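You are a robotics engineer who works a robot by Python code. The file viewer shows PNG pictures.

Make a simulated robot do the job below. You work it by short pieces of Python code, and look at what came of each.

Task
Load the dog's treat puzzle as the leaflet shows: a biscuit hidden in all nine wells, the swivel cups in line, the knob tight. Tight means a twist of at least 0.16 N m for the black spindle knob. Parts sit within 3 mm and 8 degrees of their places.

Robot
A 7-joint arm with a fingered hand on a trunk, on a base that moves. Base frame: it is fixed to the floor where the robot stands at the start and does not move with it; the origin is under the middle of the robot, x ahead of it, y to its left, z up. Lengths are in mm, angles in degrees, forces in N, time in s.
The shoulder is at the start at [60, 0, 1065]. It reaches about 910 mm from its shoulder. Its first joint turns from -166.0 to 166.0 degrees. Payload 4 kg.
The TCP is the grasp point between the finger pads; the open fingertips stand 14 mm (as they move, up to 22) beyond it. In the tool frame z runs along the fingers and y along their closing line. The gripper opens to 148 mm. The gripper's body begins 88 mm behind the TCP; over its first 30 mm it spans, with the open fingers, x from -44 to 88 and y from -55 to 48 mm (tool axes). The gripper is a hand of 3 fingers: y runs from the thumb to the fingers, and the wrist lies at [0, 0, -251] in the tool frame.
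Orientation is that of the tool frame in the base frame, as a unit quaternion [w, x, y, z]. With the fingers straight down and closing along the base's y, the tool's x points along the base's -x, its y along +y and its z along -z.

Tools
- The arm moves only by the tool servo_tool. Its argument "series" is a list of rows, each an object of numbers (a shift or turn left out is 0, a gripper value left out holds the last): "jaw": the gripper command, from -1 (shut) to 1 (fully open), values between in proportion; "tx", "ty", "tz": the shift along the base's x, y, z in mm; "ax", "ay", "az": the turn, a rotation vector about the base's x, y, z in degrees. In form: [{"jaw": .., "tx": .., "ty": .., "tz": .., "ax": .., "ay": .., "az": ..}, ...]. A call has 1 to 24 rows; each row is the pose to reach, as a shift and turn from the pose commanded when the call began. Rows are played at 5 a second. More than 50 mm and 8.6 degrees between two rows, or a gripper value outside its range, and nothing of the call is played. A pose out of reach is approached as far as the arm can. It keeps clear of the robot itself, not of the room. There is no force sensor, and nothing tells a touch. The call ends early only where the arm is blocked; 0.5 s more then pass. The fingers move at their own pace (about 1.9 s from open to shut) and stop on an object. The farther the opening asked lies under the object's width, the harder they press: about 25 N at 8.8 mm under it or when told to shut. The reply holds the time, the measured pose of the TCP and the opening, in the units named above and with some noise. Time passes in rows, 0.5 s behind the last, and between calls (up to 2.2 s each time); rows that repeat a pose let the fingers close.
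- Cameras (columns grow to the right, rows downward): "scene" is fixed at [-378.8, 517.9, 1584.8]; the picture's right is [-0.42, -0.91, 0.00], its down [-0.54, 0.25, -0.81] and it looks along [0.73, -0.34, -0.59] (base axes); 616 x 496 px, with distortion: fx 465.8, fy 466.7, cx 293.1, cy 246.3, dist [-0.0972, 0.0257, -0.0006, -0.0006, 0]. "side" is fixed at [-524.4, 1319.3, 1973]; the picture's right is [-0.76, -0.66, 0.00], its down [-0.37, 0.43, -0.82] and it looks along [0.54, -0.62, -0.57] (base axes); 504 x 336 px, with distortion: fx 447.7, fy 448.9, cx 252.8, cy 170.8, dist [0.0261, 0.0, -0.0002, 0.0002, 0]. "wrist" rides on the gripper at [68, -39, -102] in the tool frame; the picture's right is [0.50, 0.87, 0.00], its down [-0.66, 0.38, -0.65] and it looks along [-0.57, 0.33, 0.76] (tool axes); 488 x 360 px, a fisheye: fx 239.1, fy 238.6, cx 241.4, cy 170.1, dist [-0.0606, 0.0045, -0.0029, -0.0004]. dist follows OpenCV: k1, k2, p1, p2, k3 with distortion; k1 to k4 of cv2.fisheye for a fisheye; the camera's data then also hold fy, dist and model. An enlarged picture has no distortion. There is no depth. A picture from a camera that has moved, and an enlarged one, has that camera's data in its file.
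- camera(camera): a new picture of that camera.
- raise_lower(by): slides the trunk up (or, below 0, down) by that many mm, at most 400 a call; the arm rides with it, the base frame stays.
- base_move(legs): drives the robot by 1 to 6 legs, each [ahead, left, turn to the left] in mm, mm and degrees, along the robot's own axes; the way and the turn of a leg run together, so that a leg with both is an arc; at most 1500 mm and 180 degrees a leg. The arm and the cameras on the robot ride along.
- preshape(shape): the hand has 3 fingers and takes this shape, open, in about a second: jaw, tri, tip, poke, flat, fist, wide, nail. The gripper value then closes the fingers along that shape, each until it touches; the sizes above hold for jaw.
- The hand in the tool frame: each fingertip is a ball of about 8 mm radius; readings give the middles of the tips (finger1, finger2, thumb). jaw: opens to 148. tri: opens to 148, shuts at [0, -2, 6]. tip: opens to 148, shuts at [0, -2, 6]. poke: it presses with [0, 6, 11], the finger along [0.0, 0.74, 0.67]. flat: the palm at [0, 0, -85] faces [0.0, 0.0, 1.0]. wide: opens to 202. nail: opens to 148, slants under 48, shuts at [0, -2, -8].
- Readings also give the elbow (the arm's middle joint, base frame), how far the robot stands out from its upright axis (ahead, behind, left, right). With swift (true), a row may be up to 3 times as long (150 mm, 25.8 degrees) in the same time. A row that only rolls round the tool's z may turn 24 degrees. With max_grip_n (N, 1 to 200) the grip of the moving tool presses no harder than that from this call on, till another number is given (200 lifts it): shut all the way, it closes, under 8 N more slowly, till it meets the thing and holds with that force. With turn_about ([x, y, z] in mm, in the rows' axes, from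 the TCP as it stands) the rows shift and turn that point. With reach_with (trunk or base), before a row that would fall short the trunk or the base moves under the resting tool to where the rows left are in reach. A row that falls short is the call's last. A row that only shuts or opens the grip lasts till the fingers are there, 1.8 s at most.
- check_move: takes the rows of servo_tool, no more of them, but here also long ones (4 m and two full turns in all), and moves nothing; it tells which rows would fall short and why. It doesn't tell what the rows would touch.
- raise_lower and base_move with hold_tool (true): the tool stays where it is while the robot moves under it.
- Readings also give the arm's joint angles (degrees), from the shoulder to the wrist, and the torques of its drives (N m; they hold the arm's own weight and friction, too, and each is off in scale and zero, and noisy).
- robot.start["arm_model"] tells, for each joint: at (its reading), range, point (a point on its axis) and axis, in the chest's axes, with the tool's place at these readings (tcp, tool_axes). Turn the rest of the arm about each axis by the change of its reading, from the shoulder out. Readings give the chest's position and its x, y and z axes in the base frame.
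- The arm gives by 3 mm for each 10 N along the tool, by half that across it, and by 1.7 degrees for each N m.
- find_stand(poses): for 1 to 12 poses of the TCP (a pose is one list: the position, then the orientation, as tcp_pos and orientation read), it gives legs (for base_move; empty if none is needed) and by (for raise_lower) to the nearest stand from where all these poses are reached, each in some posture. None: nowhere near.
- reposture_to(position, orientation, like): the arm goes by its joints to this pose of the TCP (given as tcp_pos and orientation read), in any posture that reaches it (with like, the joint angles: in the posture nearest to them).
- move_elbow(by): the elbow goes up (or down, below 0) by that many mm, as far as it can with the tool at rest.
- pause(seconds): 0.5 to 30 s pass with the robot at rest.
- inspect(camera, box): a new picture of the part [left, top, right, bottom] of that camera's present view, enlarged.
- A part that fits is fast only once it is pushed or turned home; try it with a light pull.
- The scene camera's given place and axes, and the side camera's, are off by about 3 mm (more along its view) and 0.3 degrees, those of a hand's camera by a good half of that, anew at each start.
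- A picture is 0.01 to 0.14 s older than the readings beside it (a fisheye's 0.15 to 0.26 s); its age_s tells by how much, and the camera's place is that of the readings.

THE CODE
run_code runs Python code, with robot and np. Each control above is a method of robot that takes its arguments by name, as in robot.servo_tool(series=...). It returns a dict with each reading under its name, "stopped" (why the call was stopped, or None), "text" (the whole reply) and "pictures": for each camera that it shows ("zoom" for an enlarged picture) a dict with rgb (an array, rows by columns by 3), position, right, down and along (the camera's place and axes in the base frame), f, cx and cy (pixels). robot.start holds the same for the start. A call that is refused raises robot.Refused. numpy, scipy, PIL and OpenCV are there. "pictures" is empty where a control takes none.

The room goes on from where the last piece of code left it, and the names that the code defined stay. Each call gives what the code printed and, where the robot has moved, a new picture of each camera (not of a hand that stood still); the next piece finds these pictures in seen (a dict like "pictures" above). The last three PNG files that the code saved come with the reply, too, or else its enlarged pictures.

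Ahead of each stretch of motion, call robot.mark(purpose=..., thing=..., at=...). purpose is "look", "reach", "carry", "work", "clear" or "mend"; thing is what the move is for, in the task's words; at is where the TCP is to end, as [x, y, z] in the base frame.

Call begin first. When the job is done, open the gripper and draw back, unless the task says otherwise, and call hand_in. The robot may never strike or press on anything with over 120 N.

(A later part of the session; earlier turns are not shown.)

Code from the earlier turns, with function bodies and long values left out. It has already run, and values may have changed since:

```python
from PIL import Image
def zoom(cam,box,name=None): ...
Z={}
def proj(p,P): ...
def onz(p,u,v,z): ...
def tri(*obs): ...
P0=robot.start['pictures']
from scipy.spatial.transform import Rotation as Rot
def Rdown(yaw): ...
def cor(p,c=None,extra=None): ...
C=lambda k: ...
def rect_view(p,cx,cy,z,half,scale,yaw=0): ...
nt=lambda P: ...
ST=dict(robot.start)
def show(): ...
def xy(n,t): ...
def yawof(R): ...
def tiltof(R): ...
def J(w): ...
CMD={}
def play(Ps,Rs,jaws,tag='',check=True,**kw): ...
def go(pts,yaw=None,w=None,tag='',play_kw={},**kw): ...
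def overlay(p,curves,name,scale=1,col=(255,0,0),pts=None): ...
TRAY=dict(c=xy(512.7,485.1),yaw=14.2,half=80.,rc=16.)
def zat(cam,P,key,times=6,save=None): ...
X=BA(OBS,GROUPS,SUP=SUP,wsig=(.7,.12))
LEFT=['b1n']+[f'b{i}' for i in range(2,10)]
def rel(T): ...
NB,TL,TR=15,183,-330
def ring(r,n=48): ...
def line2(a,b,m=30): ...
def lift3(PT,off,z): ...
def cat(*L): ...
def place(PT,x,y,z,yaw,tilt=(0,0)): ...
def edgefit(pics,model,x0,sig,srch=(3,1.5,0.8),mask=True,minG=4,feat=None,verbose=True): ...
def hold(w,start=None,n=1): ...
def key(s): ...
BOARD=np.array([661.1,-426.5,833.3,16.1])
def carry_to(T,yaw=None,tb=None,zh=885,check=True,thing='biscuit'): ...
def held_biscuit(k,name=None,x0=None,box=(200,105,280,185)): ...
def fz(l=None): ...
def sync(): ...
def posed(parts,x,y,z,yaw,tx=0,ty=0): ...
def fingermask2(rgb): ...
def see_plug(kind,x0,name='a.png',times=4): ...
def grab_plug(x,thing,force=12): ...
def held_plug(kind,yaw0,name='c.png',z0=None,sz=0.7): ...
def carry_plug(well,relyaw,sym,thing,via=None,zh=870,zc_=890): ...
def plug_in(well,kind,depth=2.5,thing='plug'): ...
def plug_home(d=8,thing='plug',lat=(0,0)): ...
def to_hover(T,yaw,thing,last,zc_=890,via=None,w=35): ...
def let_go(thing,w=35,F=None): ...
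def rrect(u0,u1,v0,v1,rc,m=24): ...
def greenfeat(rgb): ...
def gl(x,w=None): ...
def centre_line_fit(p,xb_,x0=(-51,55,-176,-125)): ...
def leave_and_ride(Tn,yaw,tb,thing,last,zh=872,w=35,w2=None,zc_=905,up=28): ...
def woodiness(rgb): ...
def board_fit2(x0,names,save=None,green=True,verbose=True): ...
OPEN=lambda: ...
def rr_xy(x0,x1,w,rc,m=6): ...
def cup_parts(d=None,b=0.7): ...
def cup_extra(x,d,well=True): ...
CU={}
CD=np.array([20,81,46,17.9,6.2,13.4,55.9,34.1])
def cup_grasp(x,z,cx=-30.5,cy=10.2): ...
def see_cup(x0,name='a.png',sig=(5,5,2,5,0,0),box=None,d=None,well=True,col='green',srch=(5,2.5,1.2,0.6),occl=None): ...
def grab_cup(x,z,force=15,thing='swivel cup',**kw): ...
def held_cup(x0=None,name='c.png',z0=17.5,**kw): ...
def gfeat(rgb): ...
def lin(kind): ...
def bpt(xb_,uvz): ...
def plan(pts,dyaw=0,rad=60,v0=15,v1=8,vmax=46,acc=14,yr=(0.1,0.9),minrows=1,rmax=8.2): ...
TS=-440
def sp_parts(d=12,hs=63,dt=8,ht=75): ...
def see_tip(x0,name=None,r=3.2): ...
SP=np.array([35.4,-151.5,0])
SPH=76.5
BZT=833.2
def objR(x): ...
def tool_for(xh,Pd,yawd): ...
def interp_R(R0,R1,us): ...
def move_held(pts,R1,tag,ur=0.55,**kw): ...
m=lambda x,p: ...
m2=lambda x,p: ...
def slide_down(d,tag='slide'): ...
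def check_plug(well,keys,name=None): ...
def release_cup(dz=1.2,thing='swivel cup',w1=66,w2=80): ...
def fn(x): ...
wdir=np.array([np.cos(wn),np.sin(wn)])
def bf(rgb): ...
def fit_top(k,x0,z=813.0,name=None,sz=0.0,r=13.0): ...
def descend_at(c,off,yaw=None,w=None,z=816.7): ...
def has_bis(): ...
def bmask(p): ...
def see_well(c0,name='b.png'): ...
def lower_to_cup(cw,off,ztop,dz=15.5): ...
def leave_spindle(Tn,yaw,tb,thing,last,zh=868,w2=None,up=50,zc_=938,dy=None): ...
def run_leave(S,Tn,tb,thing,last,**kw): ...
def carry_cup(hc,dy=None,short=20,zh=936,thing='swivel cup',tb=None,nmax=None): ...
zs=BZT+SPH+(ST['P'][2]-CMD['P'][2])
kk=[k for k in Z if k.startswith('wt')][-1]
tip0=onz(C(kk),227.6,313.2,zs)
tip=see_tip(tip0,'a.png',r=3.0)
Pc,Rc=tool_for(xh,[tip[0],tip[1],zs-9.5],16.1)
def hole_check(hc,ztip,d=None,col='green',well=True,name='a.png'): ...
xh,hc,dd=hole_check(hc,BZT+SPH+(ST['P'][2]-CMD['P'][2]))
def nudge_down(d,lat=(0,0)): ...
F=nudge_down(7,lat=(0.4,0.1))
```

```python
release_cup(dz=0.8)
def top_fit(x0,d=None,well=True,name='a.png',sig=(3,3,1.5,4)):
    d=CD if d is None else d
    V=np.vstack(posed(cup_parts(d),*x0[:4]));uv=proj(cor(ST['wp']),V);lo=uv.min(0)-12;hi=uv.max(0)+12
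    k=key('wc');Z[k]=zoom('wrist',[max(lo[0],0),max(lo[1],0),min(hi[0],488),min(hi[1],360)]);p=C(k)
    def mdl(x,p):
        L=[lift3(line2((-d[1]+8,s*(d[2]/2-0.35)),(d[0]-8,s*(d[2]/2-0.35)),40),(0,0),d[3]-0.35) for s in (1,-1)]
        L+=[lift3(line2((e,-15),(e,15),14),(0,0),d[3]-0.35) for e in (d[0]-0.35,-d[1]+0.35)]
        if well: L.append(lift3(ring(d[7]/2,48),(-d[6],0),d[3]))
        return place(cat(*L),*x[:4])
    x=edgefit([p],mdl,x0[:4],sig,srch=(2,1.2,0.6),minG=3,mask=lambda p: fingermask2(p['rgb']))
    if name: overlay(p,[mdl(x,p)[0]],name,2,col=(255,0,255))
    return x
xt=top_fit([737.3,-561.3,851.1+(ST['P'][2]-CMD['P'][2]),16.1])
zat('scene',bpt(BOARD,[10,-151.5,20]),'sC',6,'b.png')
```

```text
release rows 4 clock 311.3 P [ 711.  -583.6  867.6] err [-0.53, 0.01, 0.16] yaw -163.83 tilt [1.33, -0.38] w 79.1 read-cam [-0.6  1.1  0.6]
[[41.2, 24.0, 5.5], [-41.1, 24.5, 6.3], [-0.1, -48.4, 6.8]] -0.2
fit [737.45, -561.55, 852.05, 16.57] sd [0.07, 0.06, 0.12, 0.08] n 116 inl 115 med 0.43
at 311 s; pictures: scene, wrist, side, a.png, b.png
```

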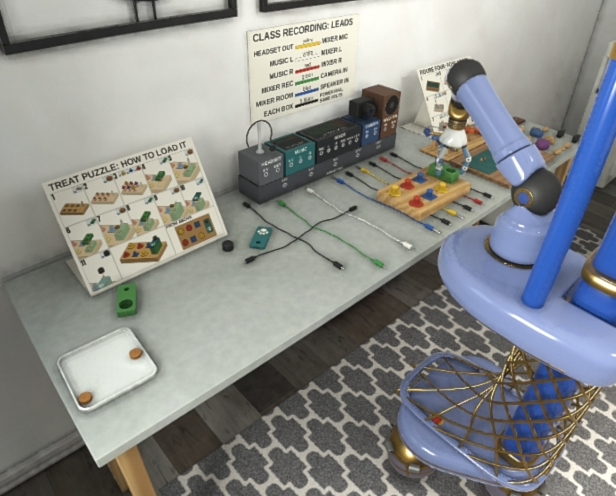

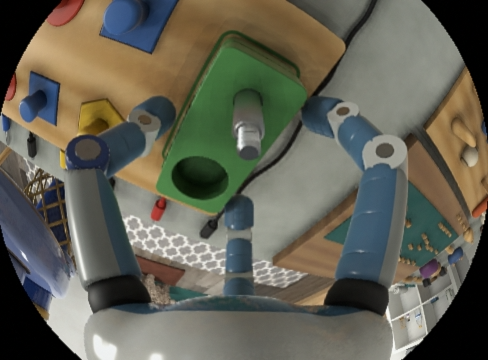

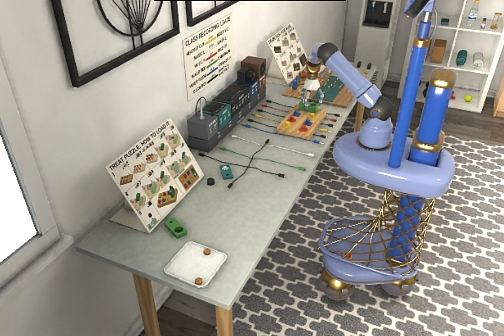

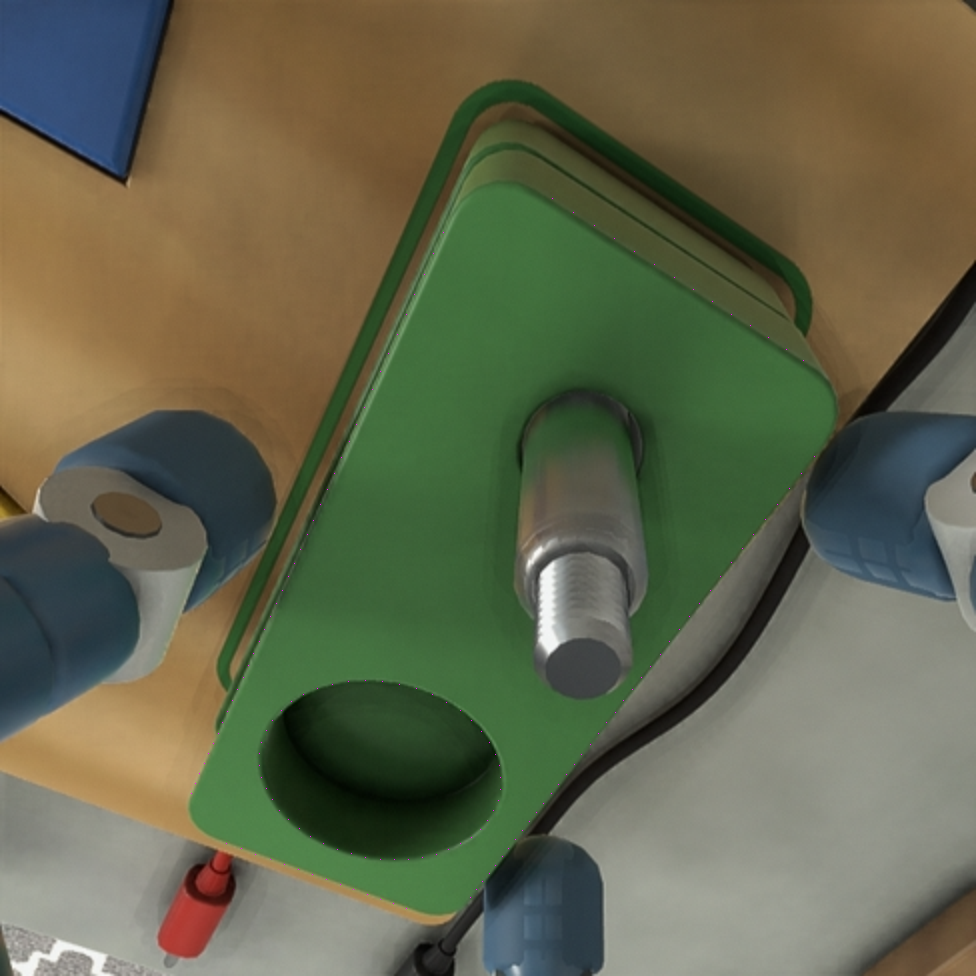

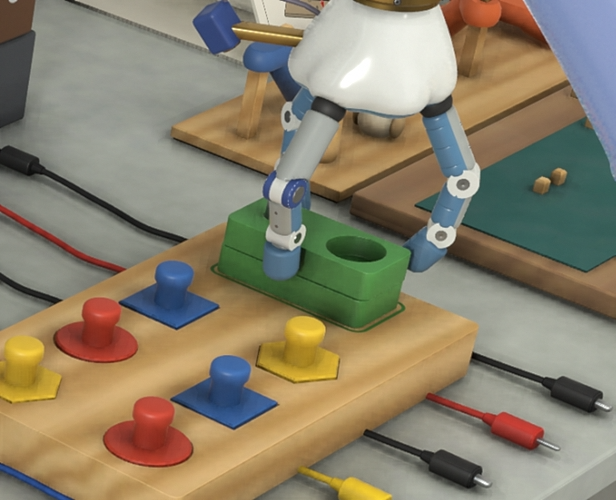

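```python
Tn=np.r_[X['b2'][:2]+7*wdir,875]
S=leave_spindle(Tn,-165.8,100,'biscuit','swivel cup',zh=875,w2=36,up=68,zc_=944)
assert all(p[2]>928 for p in S[0] if 8<nt(p)[1]-nt(CMD['P'])[1]<200)
run_leave(S,Tn,100,'biscuit','swivel cup')
sync();zat('wrist',X['b2'],'t2',5,'b.png');c2=fit_top('t2',X['b2'],813.0+(ST['P'][2]-CMD['P'][2]),name='a.png',sz=0.15);print(c2-X['b2']);show()
```

```text
[[516.0, -762.0, 877.0, -164.0], [516.0, -762.0, 900.0, -164.0], [516.0, -756.0, 935.0, -164.0], [512.0, -714.0, 944.0, -164.0], [509.0, -670.0, 945.0, -164.0], [506.0, -626.0, 945.0, -164.0], [502.0, -582.0, 946.0, -164.0], [500.0, -538.0, 945.0, -164.0], [498.0, -493.0, 942.0, -165.0], [497.0, -450.0, 938.0, -165.0], [497.0, -406.0, 933.0, -165.0], [497.0, -362.0, 926.0, -165.0], [498.0, -319.0, 919.0, -165.0], [499.0, -275.0, 910.0, -165.0], [501.0, -232.0, 901.0, -166.0], [503.0, -189.0, 891.0, -166.0], [505.0, -152.0, 883.0, -166.0], [506.0, -128.0, 878.0, -166.0], [507.0, -116.0, 875.0, -166.0]]
rise+swing rows 19 clock 316.3 P [518.4  32.1 875. ] err [-0.4, -0.36, 0.04] yaw -165.91 tilt [-0.15, -0.01] w 35.3 read-cam [1.6 1.3 0.9]
base n,t,h [ 39.9 101.7] 16.3 clock 320.6
after ride P [364.2 553.7 879.7] nt [506.5 427.4] err [1.39, -0.03, 4.69] yaw -166.00 cmd -165.90 tilt [-0.14, -0.04] read-cam [ 0.2 -0.6 -0.2] w 35.3
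fit [362.22, 547.24, 813.13] sd [0.07, 0.08, 0.15] n 58 inl 58 med 0.19
[-2.1  1.3 -0.1]
t 321.1 tcp [364.4, 553.1, 879.5] w 35.3 tips [[23.0, 13.2, 6.1], [-22.1, 13.1, 6.1], [0.1, -25.6, 6.1]] 
 j [-71.2, 51.8, -51.3, 88.0, 43.8, 62.2, 101.6] tq [-0.04, -13.35, -4.92, -4.73, 0.03, -0.06, -0.04] 
 base [9.4, 108.8, 16.3] chest [8.5, 108.8, 1069.1] elbow [108.7, 402.4, 1252.0]
at 321 s; pictures: scene, wrist, side, b.png, a.png
```

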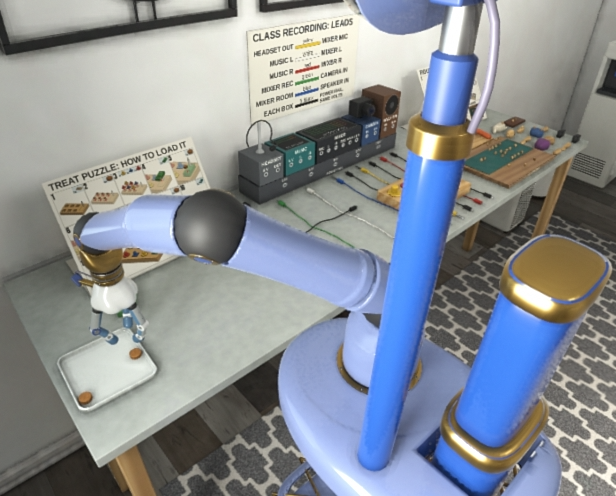

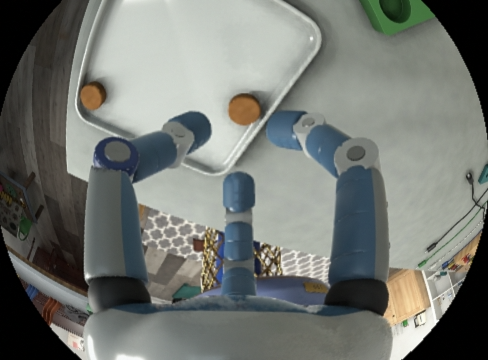

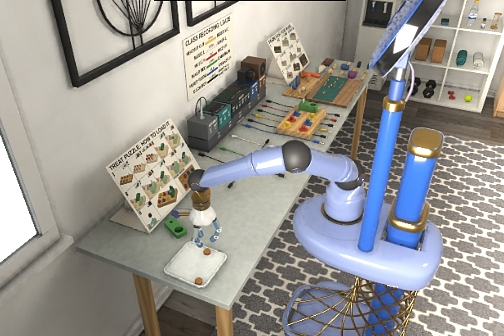

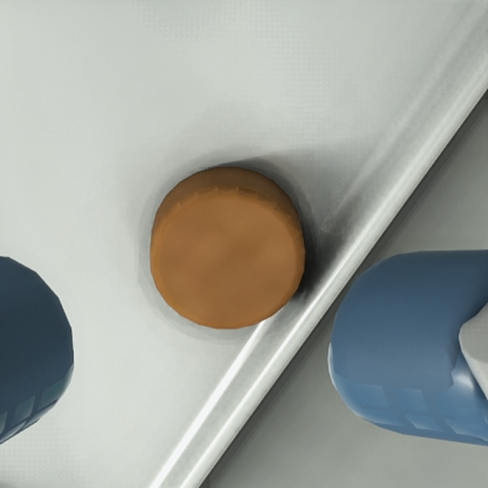

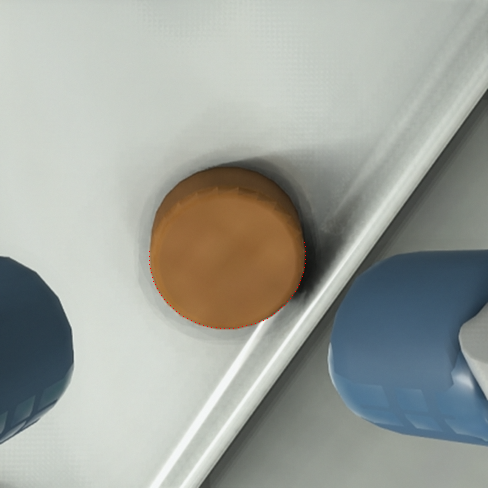

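```python
p=C('t2')
for u,v in [(487,90),(430,170),(365,260),(310,337),(255,412),(203,485)]:
    print([round((onz(p,u,v,z)[:2]-c2[:2])@(-wdir),1) for z in (813,816,819)],round((onz(p,u,v,816)[:2]-c2[:2])@np.array([wdir[1],-wdir[0]]),1))
Image.fromarray(rect_view(p,c2[0],c2[1],815,35,12,yaw=TRAY['yaw'])).save('a.png')
```

```text
[np.float64(19.6), np.float64(18.5), np.float64(17.3)] 43.9
[np.float64(19.7), np.float64(18.6), np.float64(17.4)] 30.0
[np.float64(19.7), np.float64(18.5), np.float64(17.4)] 12.6
[np.float64(19.8), np.float64(18.6), np.float64(17.5)] -3.9
[np.float64(19.6), np.float64(18.5), np.float64(17.3)] -21.8
[np.float64(19.7), np.float64(18.6), np.float64(17.4)] -41.1
at 321 s; pictures: a.png
```

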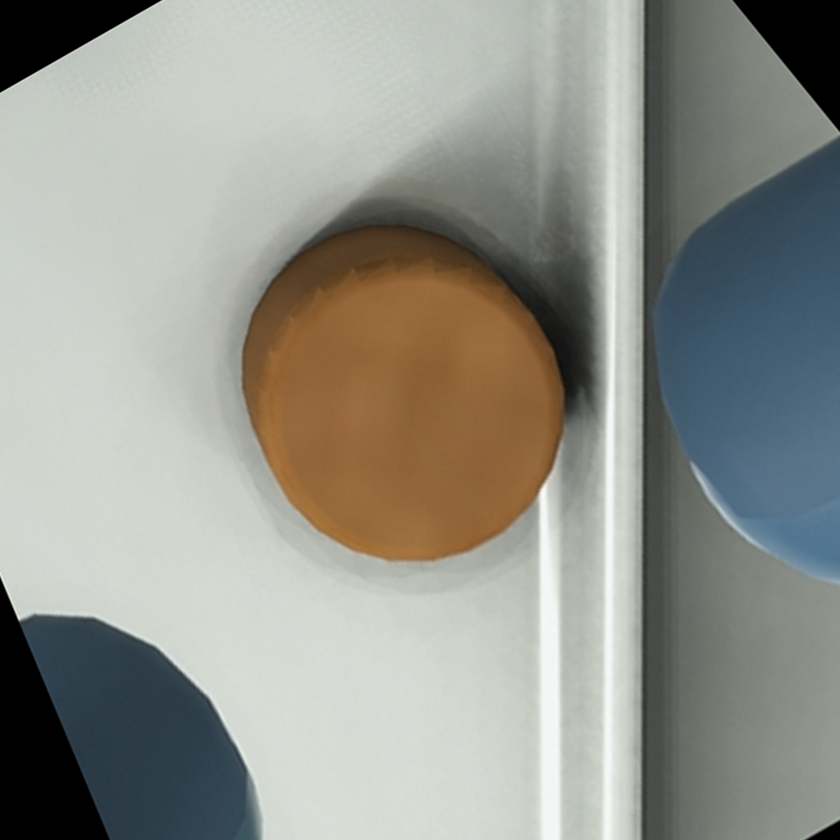

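```python
descend_at(c2,7.0*wdir,yaw=-165.8)
```

```text
down rows 6 clock 322.6 P [359.5 553.4 819.6] err [-1.01, -0.6, 2.89] yaw -166.02 tilt [-0.01, -0.22] w 35.8 read-cam [ 1.4  1.  -1.8]
F 5.8 tips [[22.2, 12.9, 5.4], [-22.1, 13.1, 6.1], [0.1, -25.6, 6.1]]
at 323 s; pictures: scene, wrist, side, a.png
```

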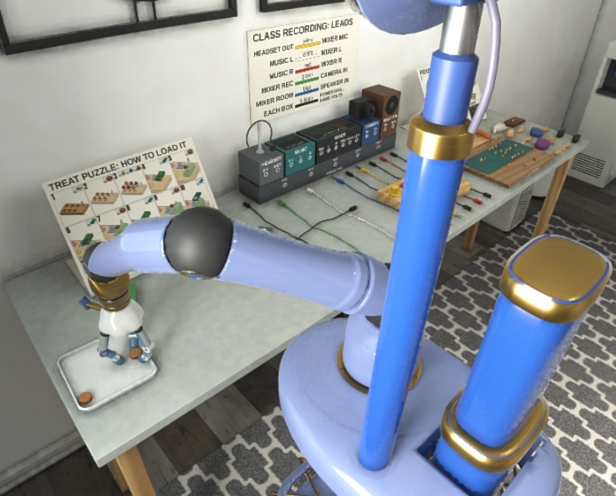

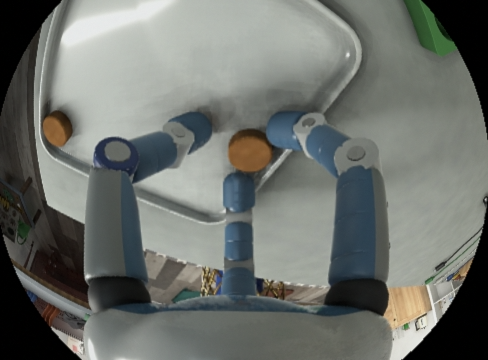

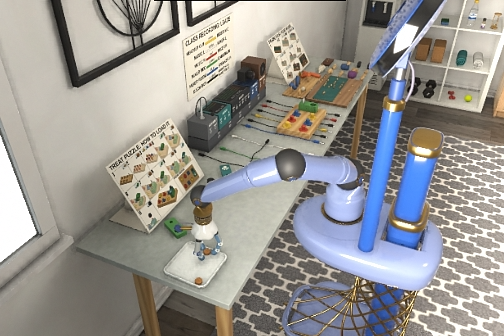

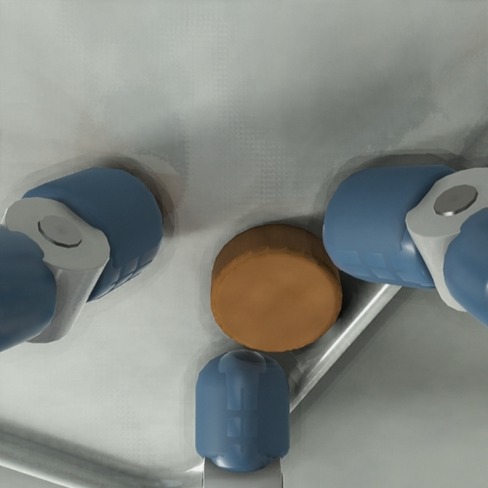

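```python
def pinch2(force=5,w=8,save='a.png',n=4):
    F=fz();dz=-2.3 if F<1.2 else float(np.clip((F-4.5)*0.3,-1.2,1.5));print('F',F,'dz',dz)
    P=CMD['P']+[0,0,dz];R=CMD['R']
    robot.mark(purpose='reach',thing='biscuit',at=[float(a) for a in P])
    play([P]*n,[R]*n,[None if dz<-1 else J(w)]+[J(w)]*(n-1),tag='pinch',max_grip_n=force);t=np.array(ST['fingertips']);print('tips',t.tolist(),'r',np.hypot(t[:,0],t[:,1]),'F',round(fz(),1))
    Z['tmp']=zoom('wrist',[185,95,295,205],save);return fz()
pinch2(n=3)
```

```text
F 5.787354316918994 dz 0.38620629507569815
pinch rows 3 clock 323.7 P [361.7 552.2 817.9] err [1.21, -1.85, 0.84] yaw -166.06 tilt [-0.17, -0.14] w 24.4 read-cam [0.2 1.  0.8]
tips [[17.3, 8.1, 4.6], [-17.6, 9.1, 5.3], [0.1, -15.0, 4.6]] r [19.1 19.8 15. ] F 3.3
at 324 s; pictures: scene, wrist, side, a.png
```

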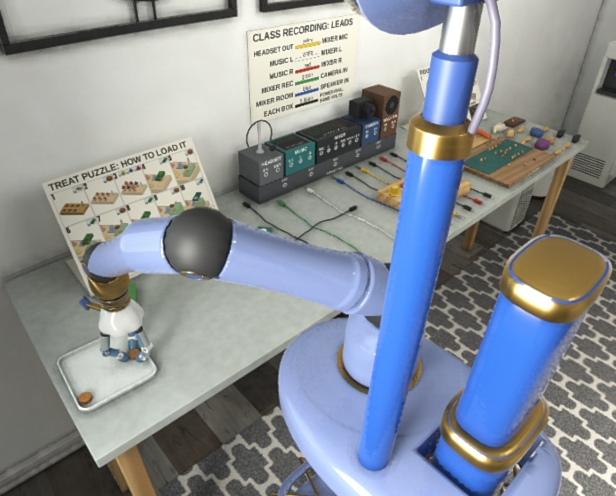

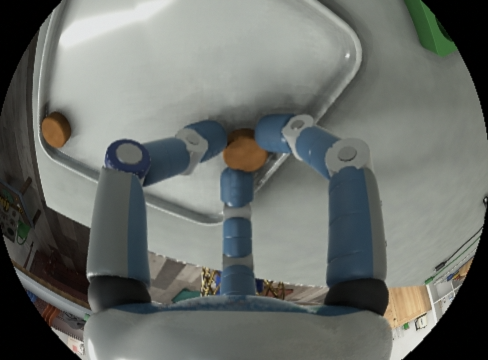

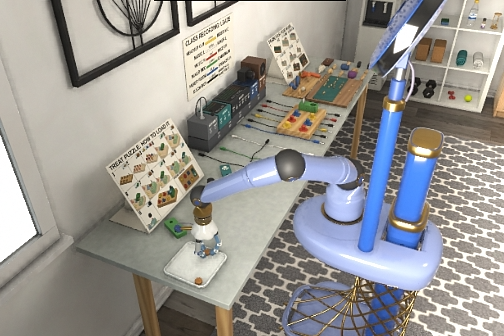

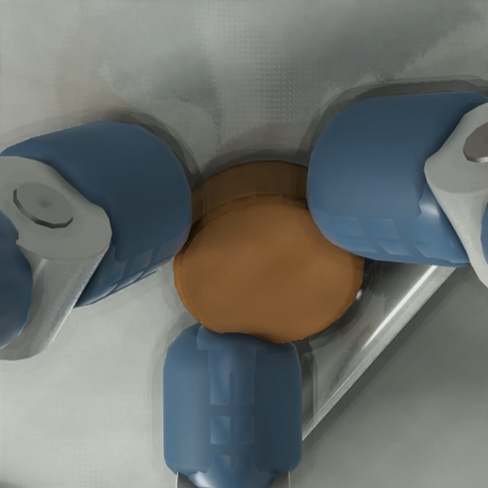

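```python
LEFT.remove('b2');HB=np.array([0,3.5,5.])
CW2=np.array([737.45,-561.55,869.0])+Rot.from_euler('z',16.5,degrees=True).apply([-55.9,0,0])
T=CW2-np.r_[xy(10,0),0]-Rdown(-185).apply(HB)*[1,1,0]
carry_to(T,yaw=-185,tb=TS,zh=914,check=True)
sync();off=held_biscuit(key('wh'),'a.png',x0=HB,box=(195,100,290,190));cw=see_well(CW2+[0,0,ST['P'][2]-CMD['P'][2]]);print(cw-CW2)
```

```text
lift rows 5 clock 326.0 P [360.5 553.  849.8] err [-0.03, -1.0, -0.3] yaw -165.99 tilt [-0.21, -0.02] w 23.2 read-cam [ 0.1  0.5 -1. ]
brown 0.43 r [19.1 19.8 15. ] tipz [5.6 5.3 4.6]
swing rows 17 clock 329.9 P [519.3 -56.  911.1] err [-1.38, 1.56, 1.08] yaw 175.01 tilt [0.19, 0.15] w 22.0 read-cam [ 1.  -1.3 -1.9]
brown 0.44 r [19.2 18.8 14.4] tipz [5.3 6.6 4.6]
base n,t,h [  38.5 -448.6] 16.4 clock 333.4
after ride P [ 676.7 -584.1  914.9] nt [ 482.9 -752.3] err [0.92, 0.23, 4.93] yaw 175.00 cmd 175.10 tilt [-0.01, 0.1] read-cam [-1.6 -0.8 -1. ] w 22.4
brown 0.46 r [19.2 19.  15.5] tipz [5.3 4.8 4. ]
fit [676.43, -586.63, 910.13, 0.37, -0.17] sd [0.14, 0.07, 0.23, 0.67, 0.51] n 42 inl 42 med 0.23
held (tool) [-0.   2.5  4.8] offset [-0.2 -2.5 -4.8]
fit [685.28, -577.15, 872.17] sd [0.09, 0.06, 0.21] n 75 inl 64 med 0.49
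[1.4 0.3 3.2]
at 334 s; pictures: scene, wrist, side, a.png, b.png
```

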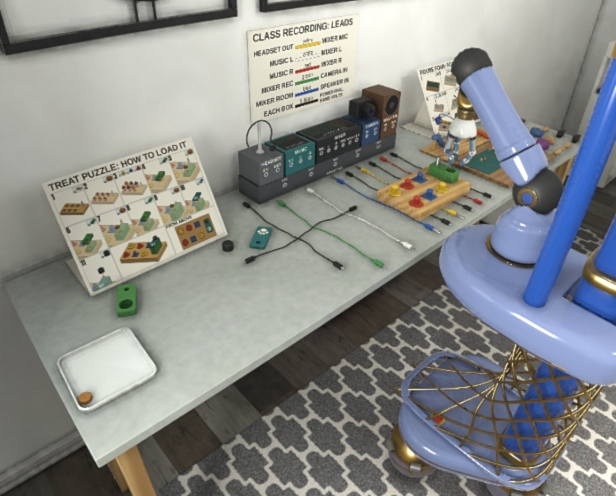

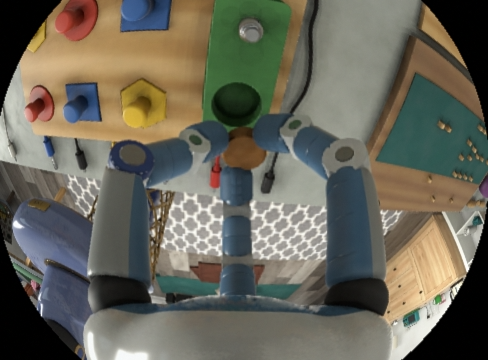

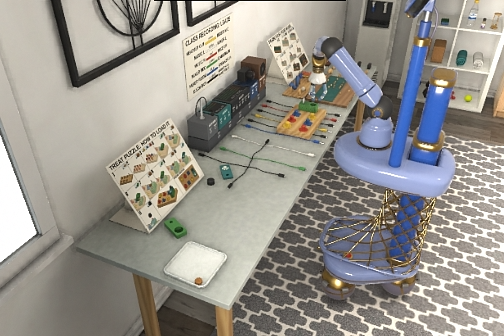

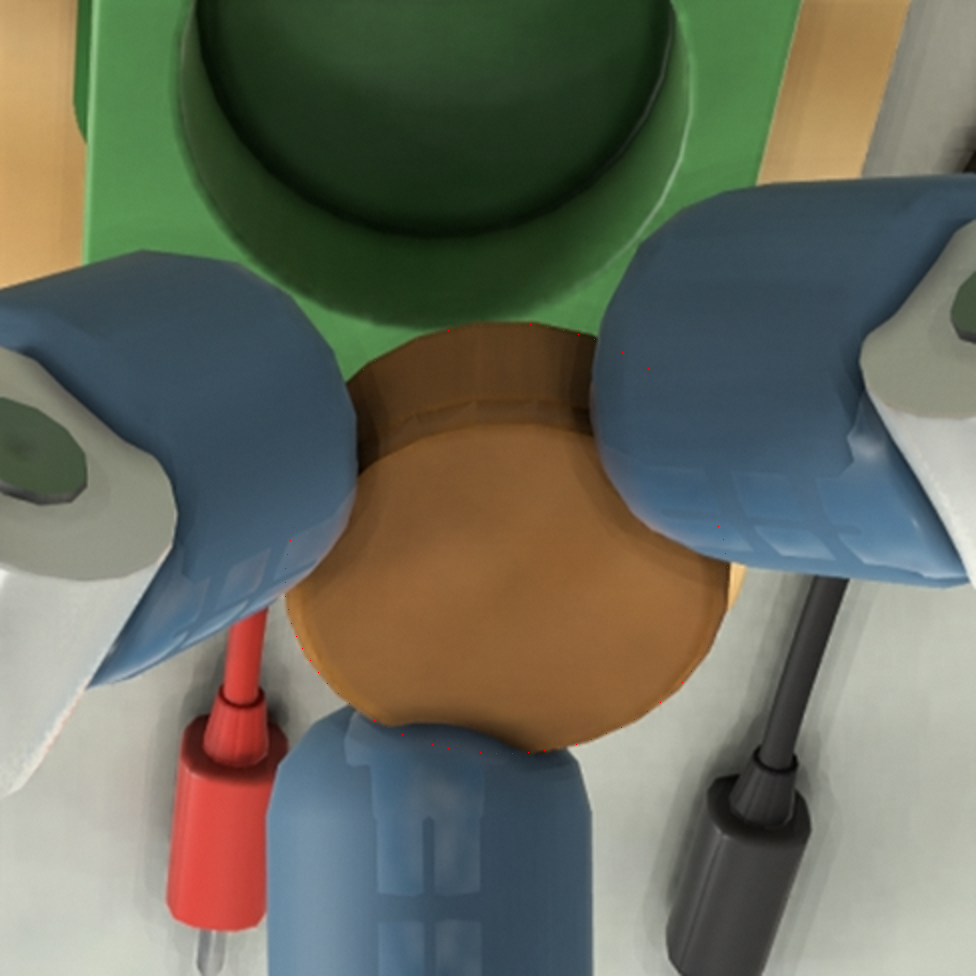

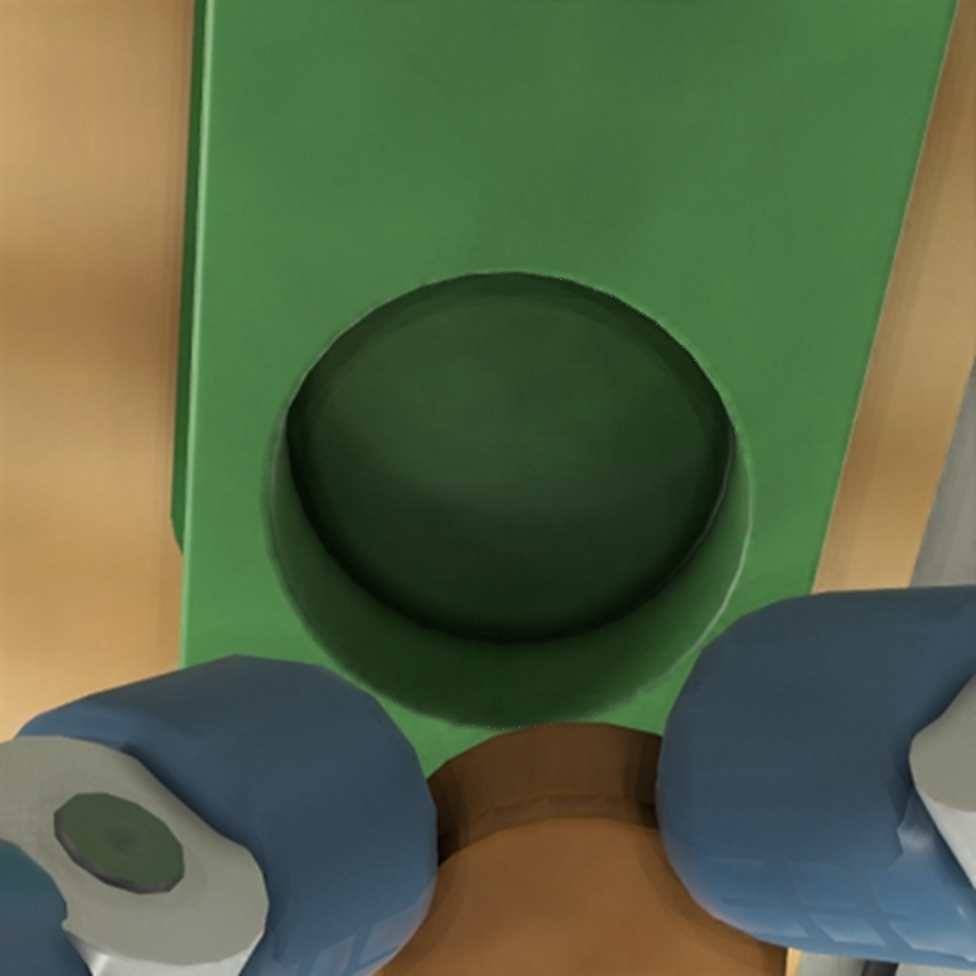

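```python
def on_level(c,z):
    o=cor(ST['wp'])['position'];return o+(np.array(c)-o)*(z-o[2])/(c[2]-o[2])
cw=on_level(cw,869.0+ST['P'][2]-CMD['P'][2]+0.5);print(cw)
def lower_to_cup(cw,off,ztop,dz=15.5):
    T=np.r_[rel(np.array(cw)-[off[0],off[1],0])[:2],ztop+dz]
    robot.mark(purpose='carry',thing='biscuit',at=[float(a) for a in T])
    go([[T[0],T[1],T[2]+16],T],tag='to well',rad=12,v0=8,v1=3,acc=5)
    print('F',round(fz(),1))
    o2=held_biscuit(key('wh'),None,x0=HB,box=(195,90,290,185));cw2=see_well(np.r_[cw[:2],cw[2]]);print('visual miss',ST['P']+o2-on_level(cw2,cw[2]))
lower_to_cup(cw,off,869.0)
```

```text
[ 684.3 -577.5  870. ]
to well rows 5 clock 335.3 P [ 684.  -573.5  885.9] err [-0.54, 1.6, 1.43] yaw 175.07 tilt [0.09, -0.02] w 22.4 read-cam [-0.3 -0.7 -1.3]
F -0.6
fit [683.93, -575.97, 881.19, 1.44, -0.1] sd [0.17, 0.08, 0.27, 0.82, 0.47] n 43 inl 42 med 0.26
held (tool) [0.1 2.5 4.7] offset [-0.1 -2.5 -4.7]
fit [684.38, -576.54, 870.06] sd [0.48, 0.25, 0.99] n 15 inl 15 med 0.21
visual miss [-0.4  0.6 11.2]
at 335 s; pictures: scene, wrist, side, b.png
```

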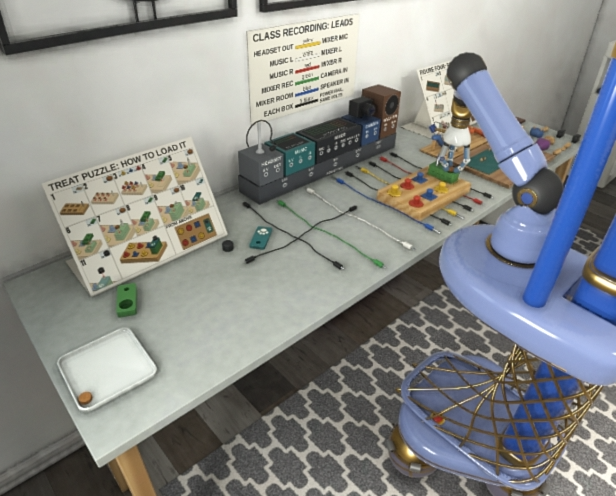

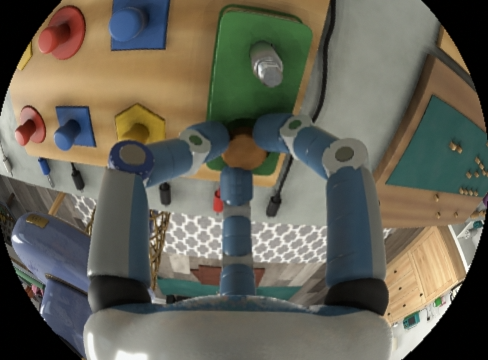

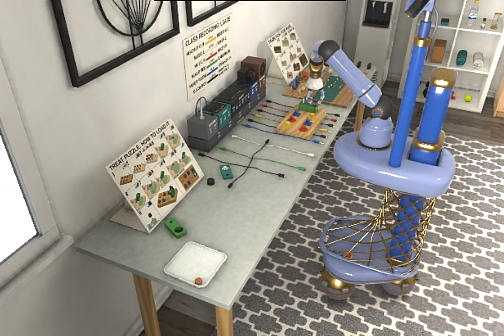

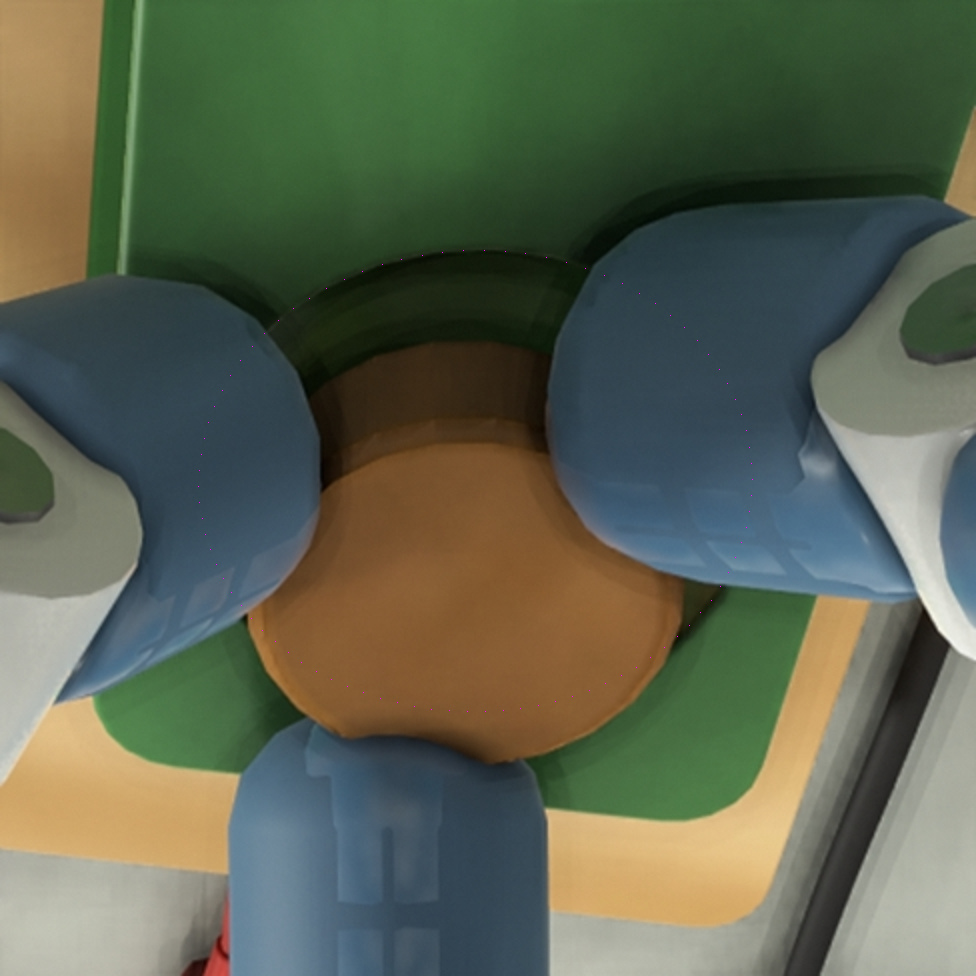

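```python
robot.mark(purpose='clear',thing='biscuit',at=[float(a) for a in CMD['P']])
play(*hold(36,n=1),tag='release');print(ST['fingertips'],round(fz(),1))
Z['tmp']=zoom('wrist',[165,75,315,205],'a.png')
Tn,yw=cup_grasp(CU['c1'],868);print(Tn,yw,nt(Tn),nt(CU['c1'][:2]))
for n_ in ['leaf','leafL','leafR']:
    print([k for k in X if n_ in k.lower()])
print(list(X.keys()))
```

```text
release rows 1 clock 336.7 P [ 683.8 -573.4  886.2] err [-0.7, 1.69, 1.7] yaw 175.07 tilt [0.08, -0.04] w 39.5 read-cam [-0.2 -0.8 -1.3]
[[25.1, 15.3, 5.7], [-22.8, 13.1, 5.9], [-0.5, -26.1, 5.7]] 0.0
[547.  525.6 868. ] 169.8066702836187 [673.7 348.6] [705.6 344. ]
[]
[]
[]
['B1', 'B2', 'R1', 'R2', 'Y1', 'Y2', 'b1', 'b2', 'b3', 'b4', 'b5', 'b6', 'b7', 'b8', 'b9', 'c1h', 'c1w', 'c2h', 'c2w', 'c3h', 'c3w', 'hexA', 'knob', 'lidhole', 'paw', 'roundA', 'roundB', 'spbase', 'sqA', 'sqB', 'b1n', 'b1_old']
at 337 s; pictures: scene, wrist, side, a.png
```

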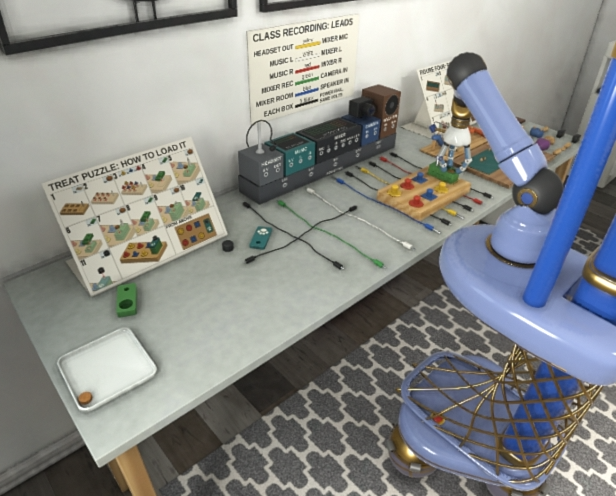

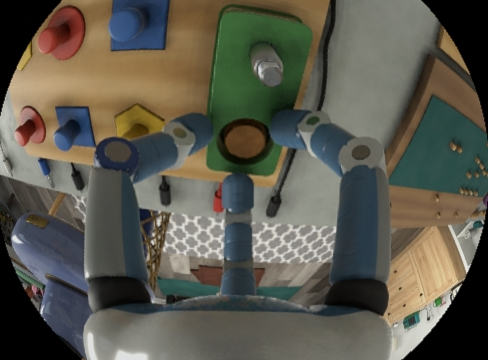

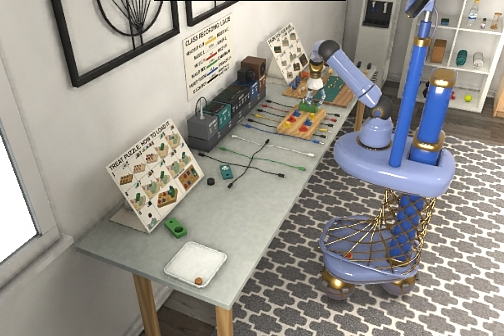

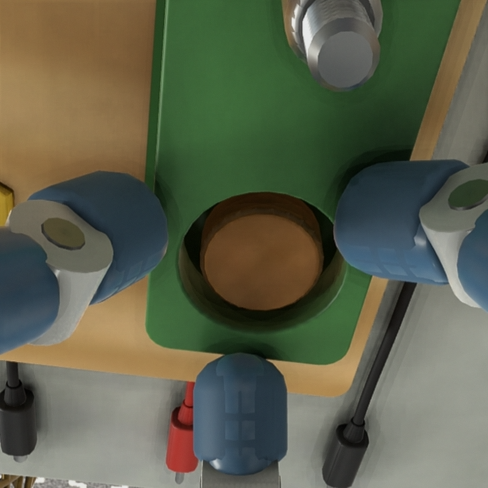

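```python
Z['sL']=zoom('scene',[20,110,260,310],'a.png');Z['dL']=zoom('side',[90,100,260,250],'b.png')
ps=cor(P0['scene']);pd=cor(P0['side'])
for nm,(u,v) in dict(boxFL=(257,203),boxFR=(400,148),leafBL=(91,296),leafBR=(228,236)).items(): print(nm,nt(onz(ps,u,v,800.5)))
```

```text
boxFL [ 842.4 -176.7]
boxFR [ 807.1 -885.2]
leafBL [760.3 419.7]
leafBR [749.2   3.7]
at 337 s; pictures: a.png, b.png
```

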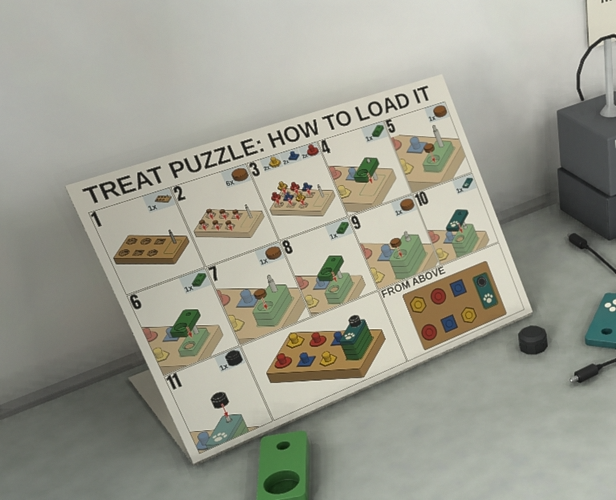

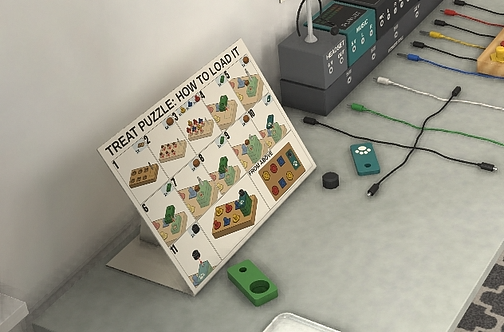

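```python
a,b=C('sL'),C('dL')
LC={}
for nm,s,d in [('TL',(66,185),(97,152)),('TR',(442,75),(239,35)),('BL',(194,463),(196,295)),('BR',(532,315),(316,166))]:
    P,e=tri((a,*s),(b,*d));LC[nm]=P;print(nm,nt(P),round(P[2],1),np.round(e,1))
nrm=np.cross(LC['BR']-LC['BL'],LC['TL']-LC['BL']);nrm/=np.linalg.norm(nrm);nrm*=np.sign(nrm[2]);print(nrm,np.degrees(np.arcsin(nrm[2])))
def leaf_d(P): return (np.asarray(P)-LC['BL'])@nrm
T,yw=cup_grasp(CU['c1'],817.6)
for nm,pt in dict(cam=[68,-39,-102],camout=[88,-55,-90],camout2=[95,-55,-100],f1k=[72,42,-40],thk=[0,-84,-40],f1=[45,26,6],th=[0,-52,6]).items(): print(nm,round(leaf_d(T+Rdown(yw).apply(pt)),1))
```

```text
TL [904.7 419.8] 1061.0 [2.9 2.9]
TR [908.5  -3.4] 1062.4 [3.3 3.3]
BL [751.7 421.1] 806.1 [1.3 1.3]
BR [752.3   2.9] 802.8 [1.9 1.9]
[-0.8 -0.2  0.5] 30.984223037312766
cam 58.5
camout 30.8
camout2 30.6
f1k 55.1
thk 61.0
f1 45.8
th 49.8
at 337 s; pictures: none, as the robot has not moved
```

```python
Tn,yw=cup_grasp(CU['c1'],868)
S=leave_spindle(Tn,yw,TL,'swivel cup','biscuit',zh=870,w2=88,up=34,zc_=935)
run_leave(S,Tn,TL,'swivel cup','biscuit')
sync();x1=see_cup(CU['c1'],'a.png');print(x1[:4]-np.array(CU['c1'])[:4]);show()
```

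```text
[[493.0, -746.0, 894.0, 175.0], [493.0, -742.0, 918.0, 175.0], [490.0, -709.0, 933.0, 175.0], [487.0, -663.0, 936.0, 175.0], [484.0, -617.0, 936.0, 174.0], [487.0, -571.0, 935.0, 174.0], [500.0, -528.0, 931.0, 173.0], [519.0, -486.0, 924.0, 173.0], [542.0, -448.0, 916.0, 172.0], [567.0, -411.0, 907.0, 171.0], [595.0, -375.0, 897.0, 171.0], [623.0, -341.0, 887.0, 170.0], [648.0, -311.0, 878.0, 170.0], [665.0, -292.0, 873.0, 170.0], [672.0, -283.0, 870.0, 170.0]]
rise+swing rows 15 clock 340.3 P [723.9 -79.8 868.4] err [-0.94, 0.3, -1.6] yaw 170.01 tilt [0.08, -0.2] w 86.2 read-cam [-0.3  1.5  0.4]
base n,t,h [ 40.1 191.8] 16.5 clock 344.9
after ride P [543.4 531.1 872.6] nt [671.9 354.9] err [-0.71, -3.69, 2.61] yaw 170.29 cmd 169.91 tilt [0.22, -0.15] read-cam [-0.3  0.1  0.3] w 86.2
sil [577.54, 532.41, 799.2, -10.19, 0.0, 0.0] sd [0.06, 0.04, 0.11, 0.06] n 207 inl 207 med 0.20
[-1.3  2.2 -0.6  0. ]
t 345.4 tcp [543.1, 531.2, 872.9] w 86.2 tips [[43.6, 24.6, 4.9], [-44.5, 24.9, 5.5], [0.0, -51.6, 6.1]] 
 j [-40.3, 62.9, -50.7, 64.5, 46.6, 71.7, 109.2] tq [-0.01, -16.01, -4.94, -4.8, 0.02, -0.06, -0.04] 
 base [-15.9, 195.1, 16.5] chest [-13.5, 191.4, 1068.0] elbow [237.9, 454.7, 1197.7]
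at 345 s; pictures: scene, wrist, side, a.png
```

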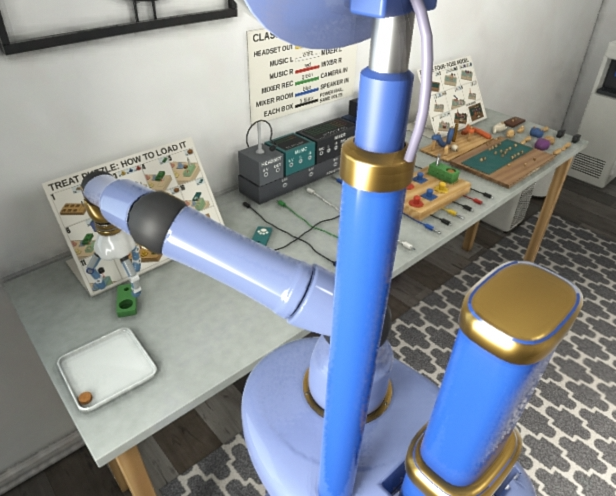

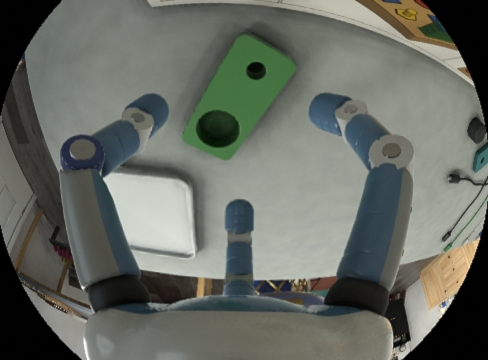

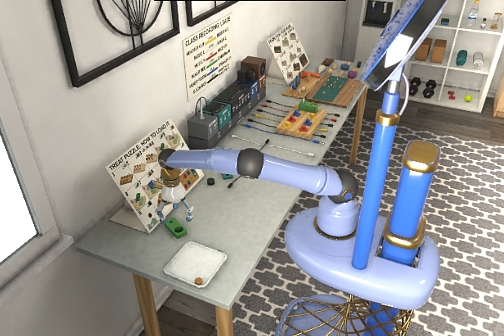

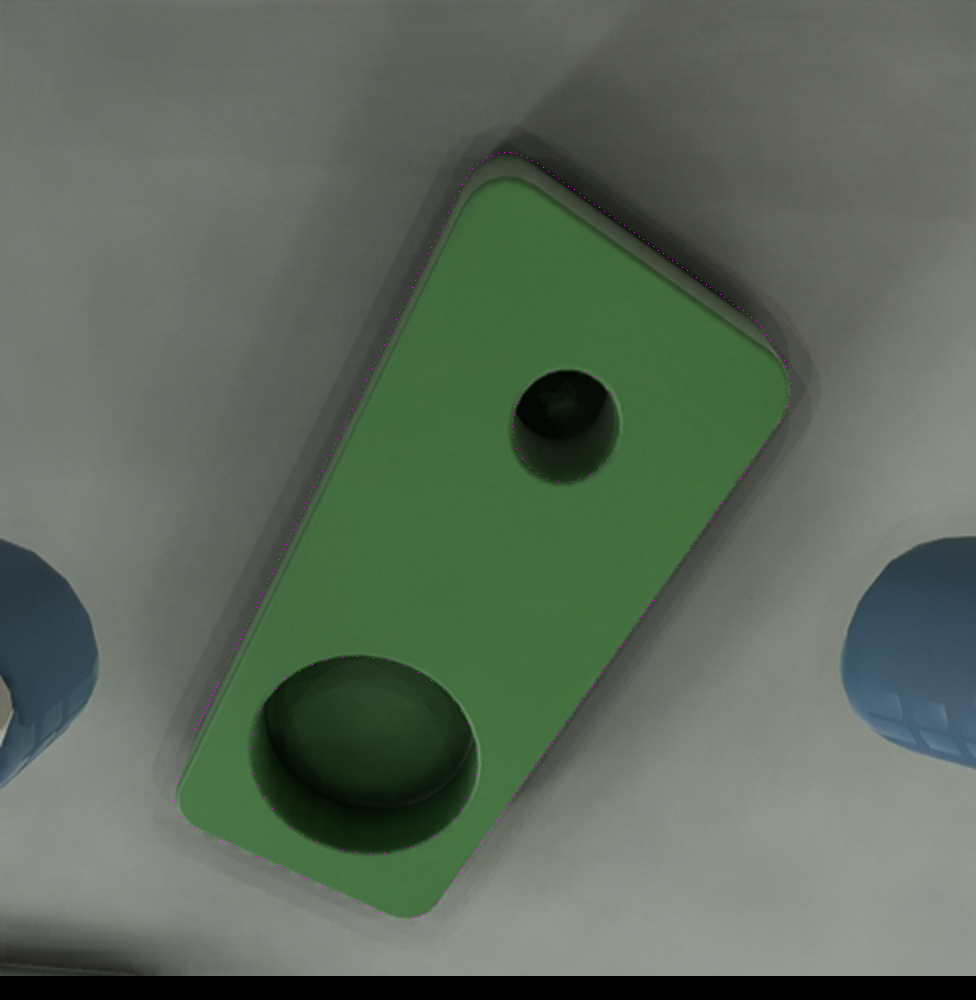

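```python
grab_cup(x1,817.6)
xh,hc=held_cup(name='a.png')
Z['w_knob']=zoom('wrist',[420,90,488,200])
```

```text
grab rows 9 clock 348.5 P [546.1 525.5 818.3] err [0.39, -2.3, 0.68] yaw 169.70 tilt [0.1, -0.14] w 60.2 read-cam [-0.5  2.4 -0.2]
tips [[29.2, 18.3, 5.0], [-27.6, 19.4, 5.7], [-0.2, -38.8, 5.1]] r [34.5 33.7 38.8] F 0.1
sil [578.64, 530.5, 799.36, 348.48, -0.59, 0.28] sd [0.09, 0.11, 0.24, 0.12, 0.26, 0.2] n 157 inl 149 med 0.36
held: hole in tool [31.06, -10.73, 19.01, 178.78] tilt [-0.59, 0.28]
at 348 s; pictures: scene, wrist, side, a.png
```

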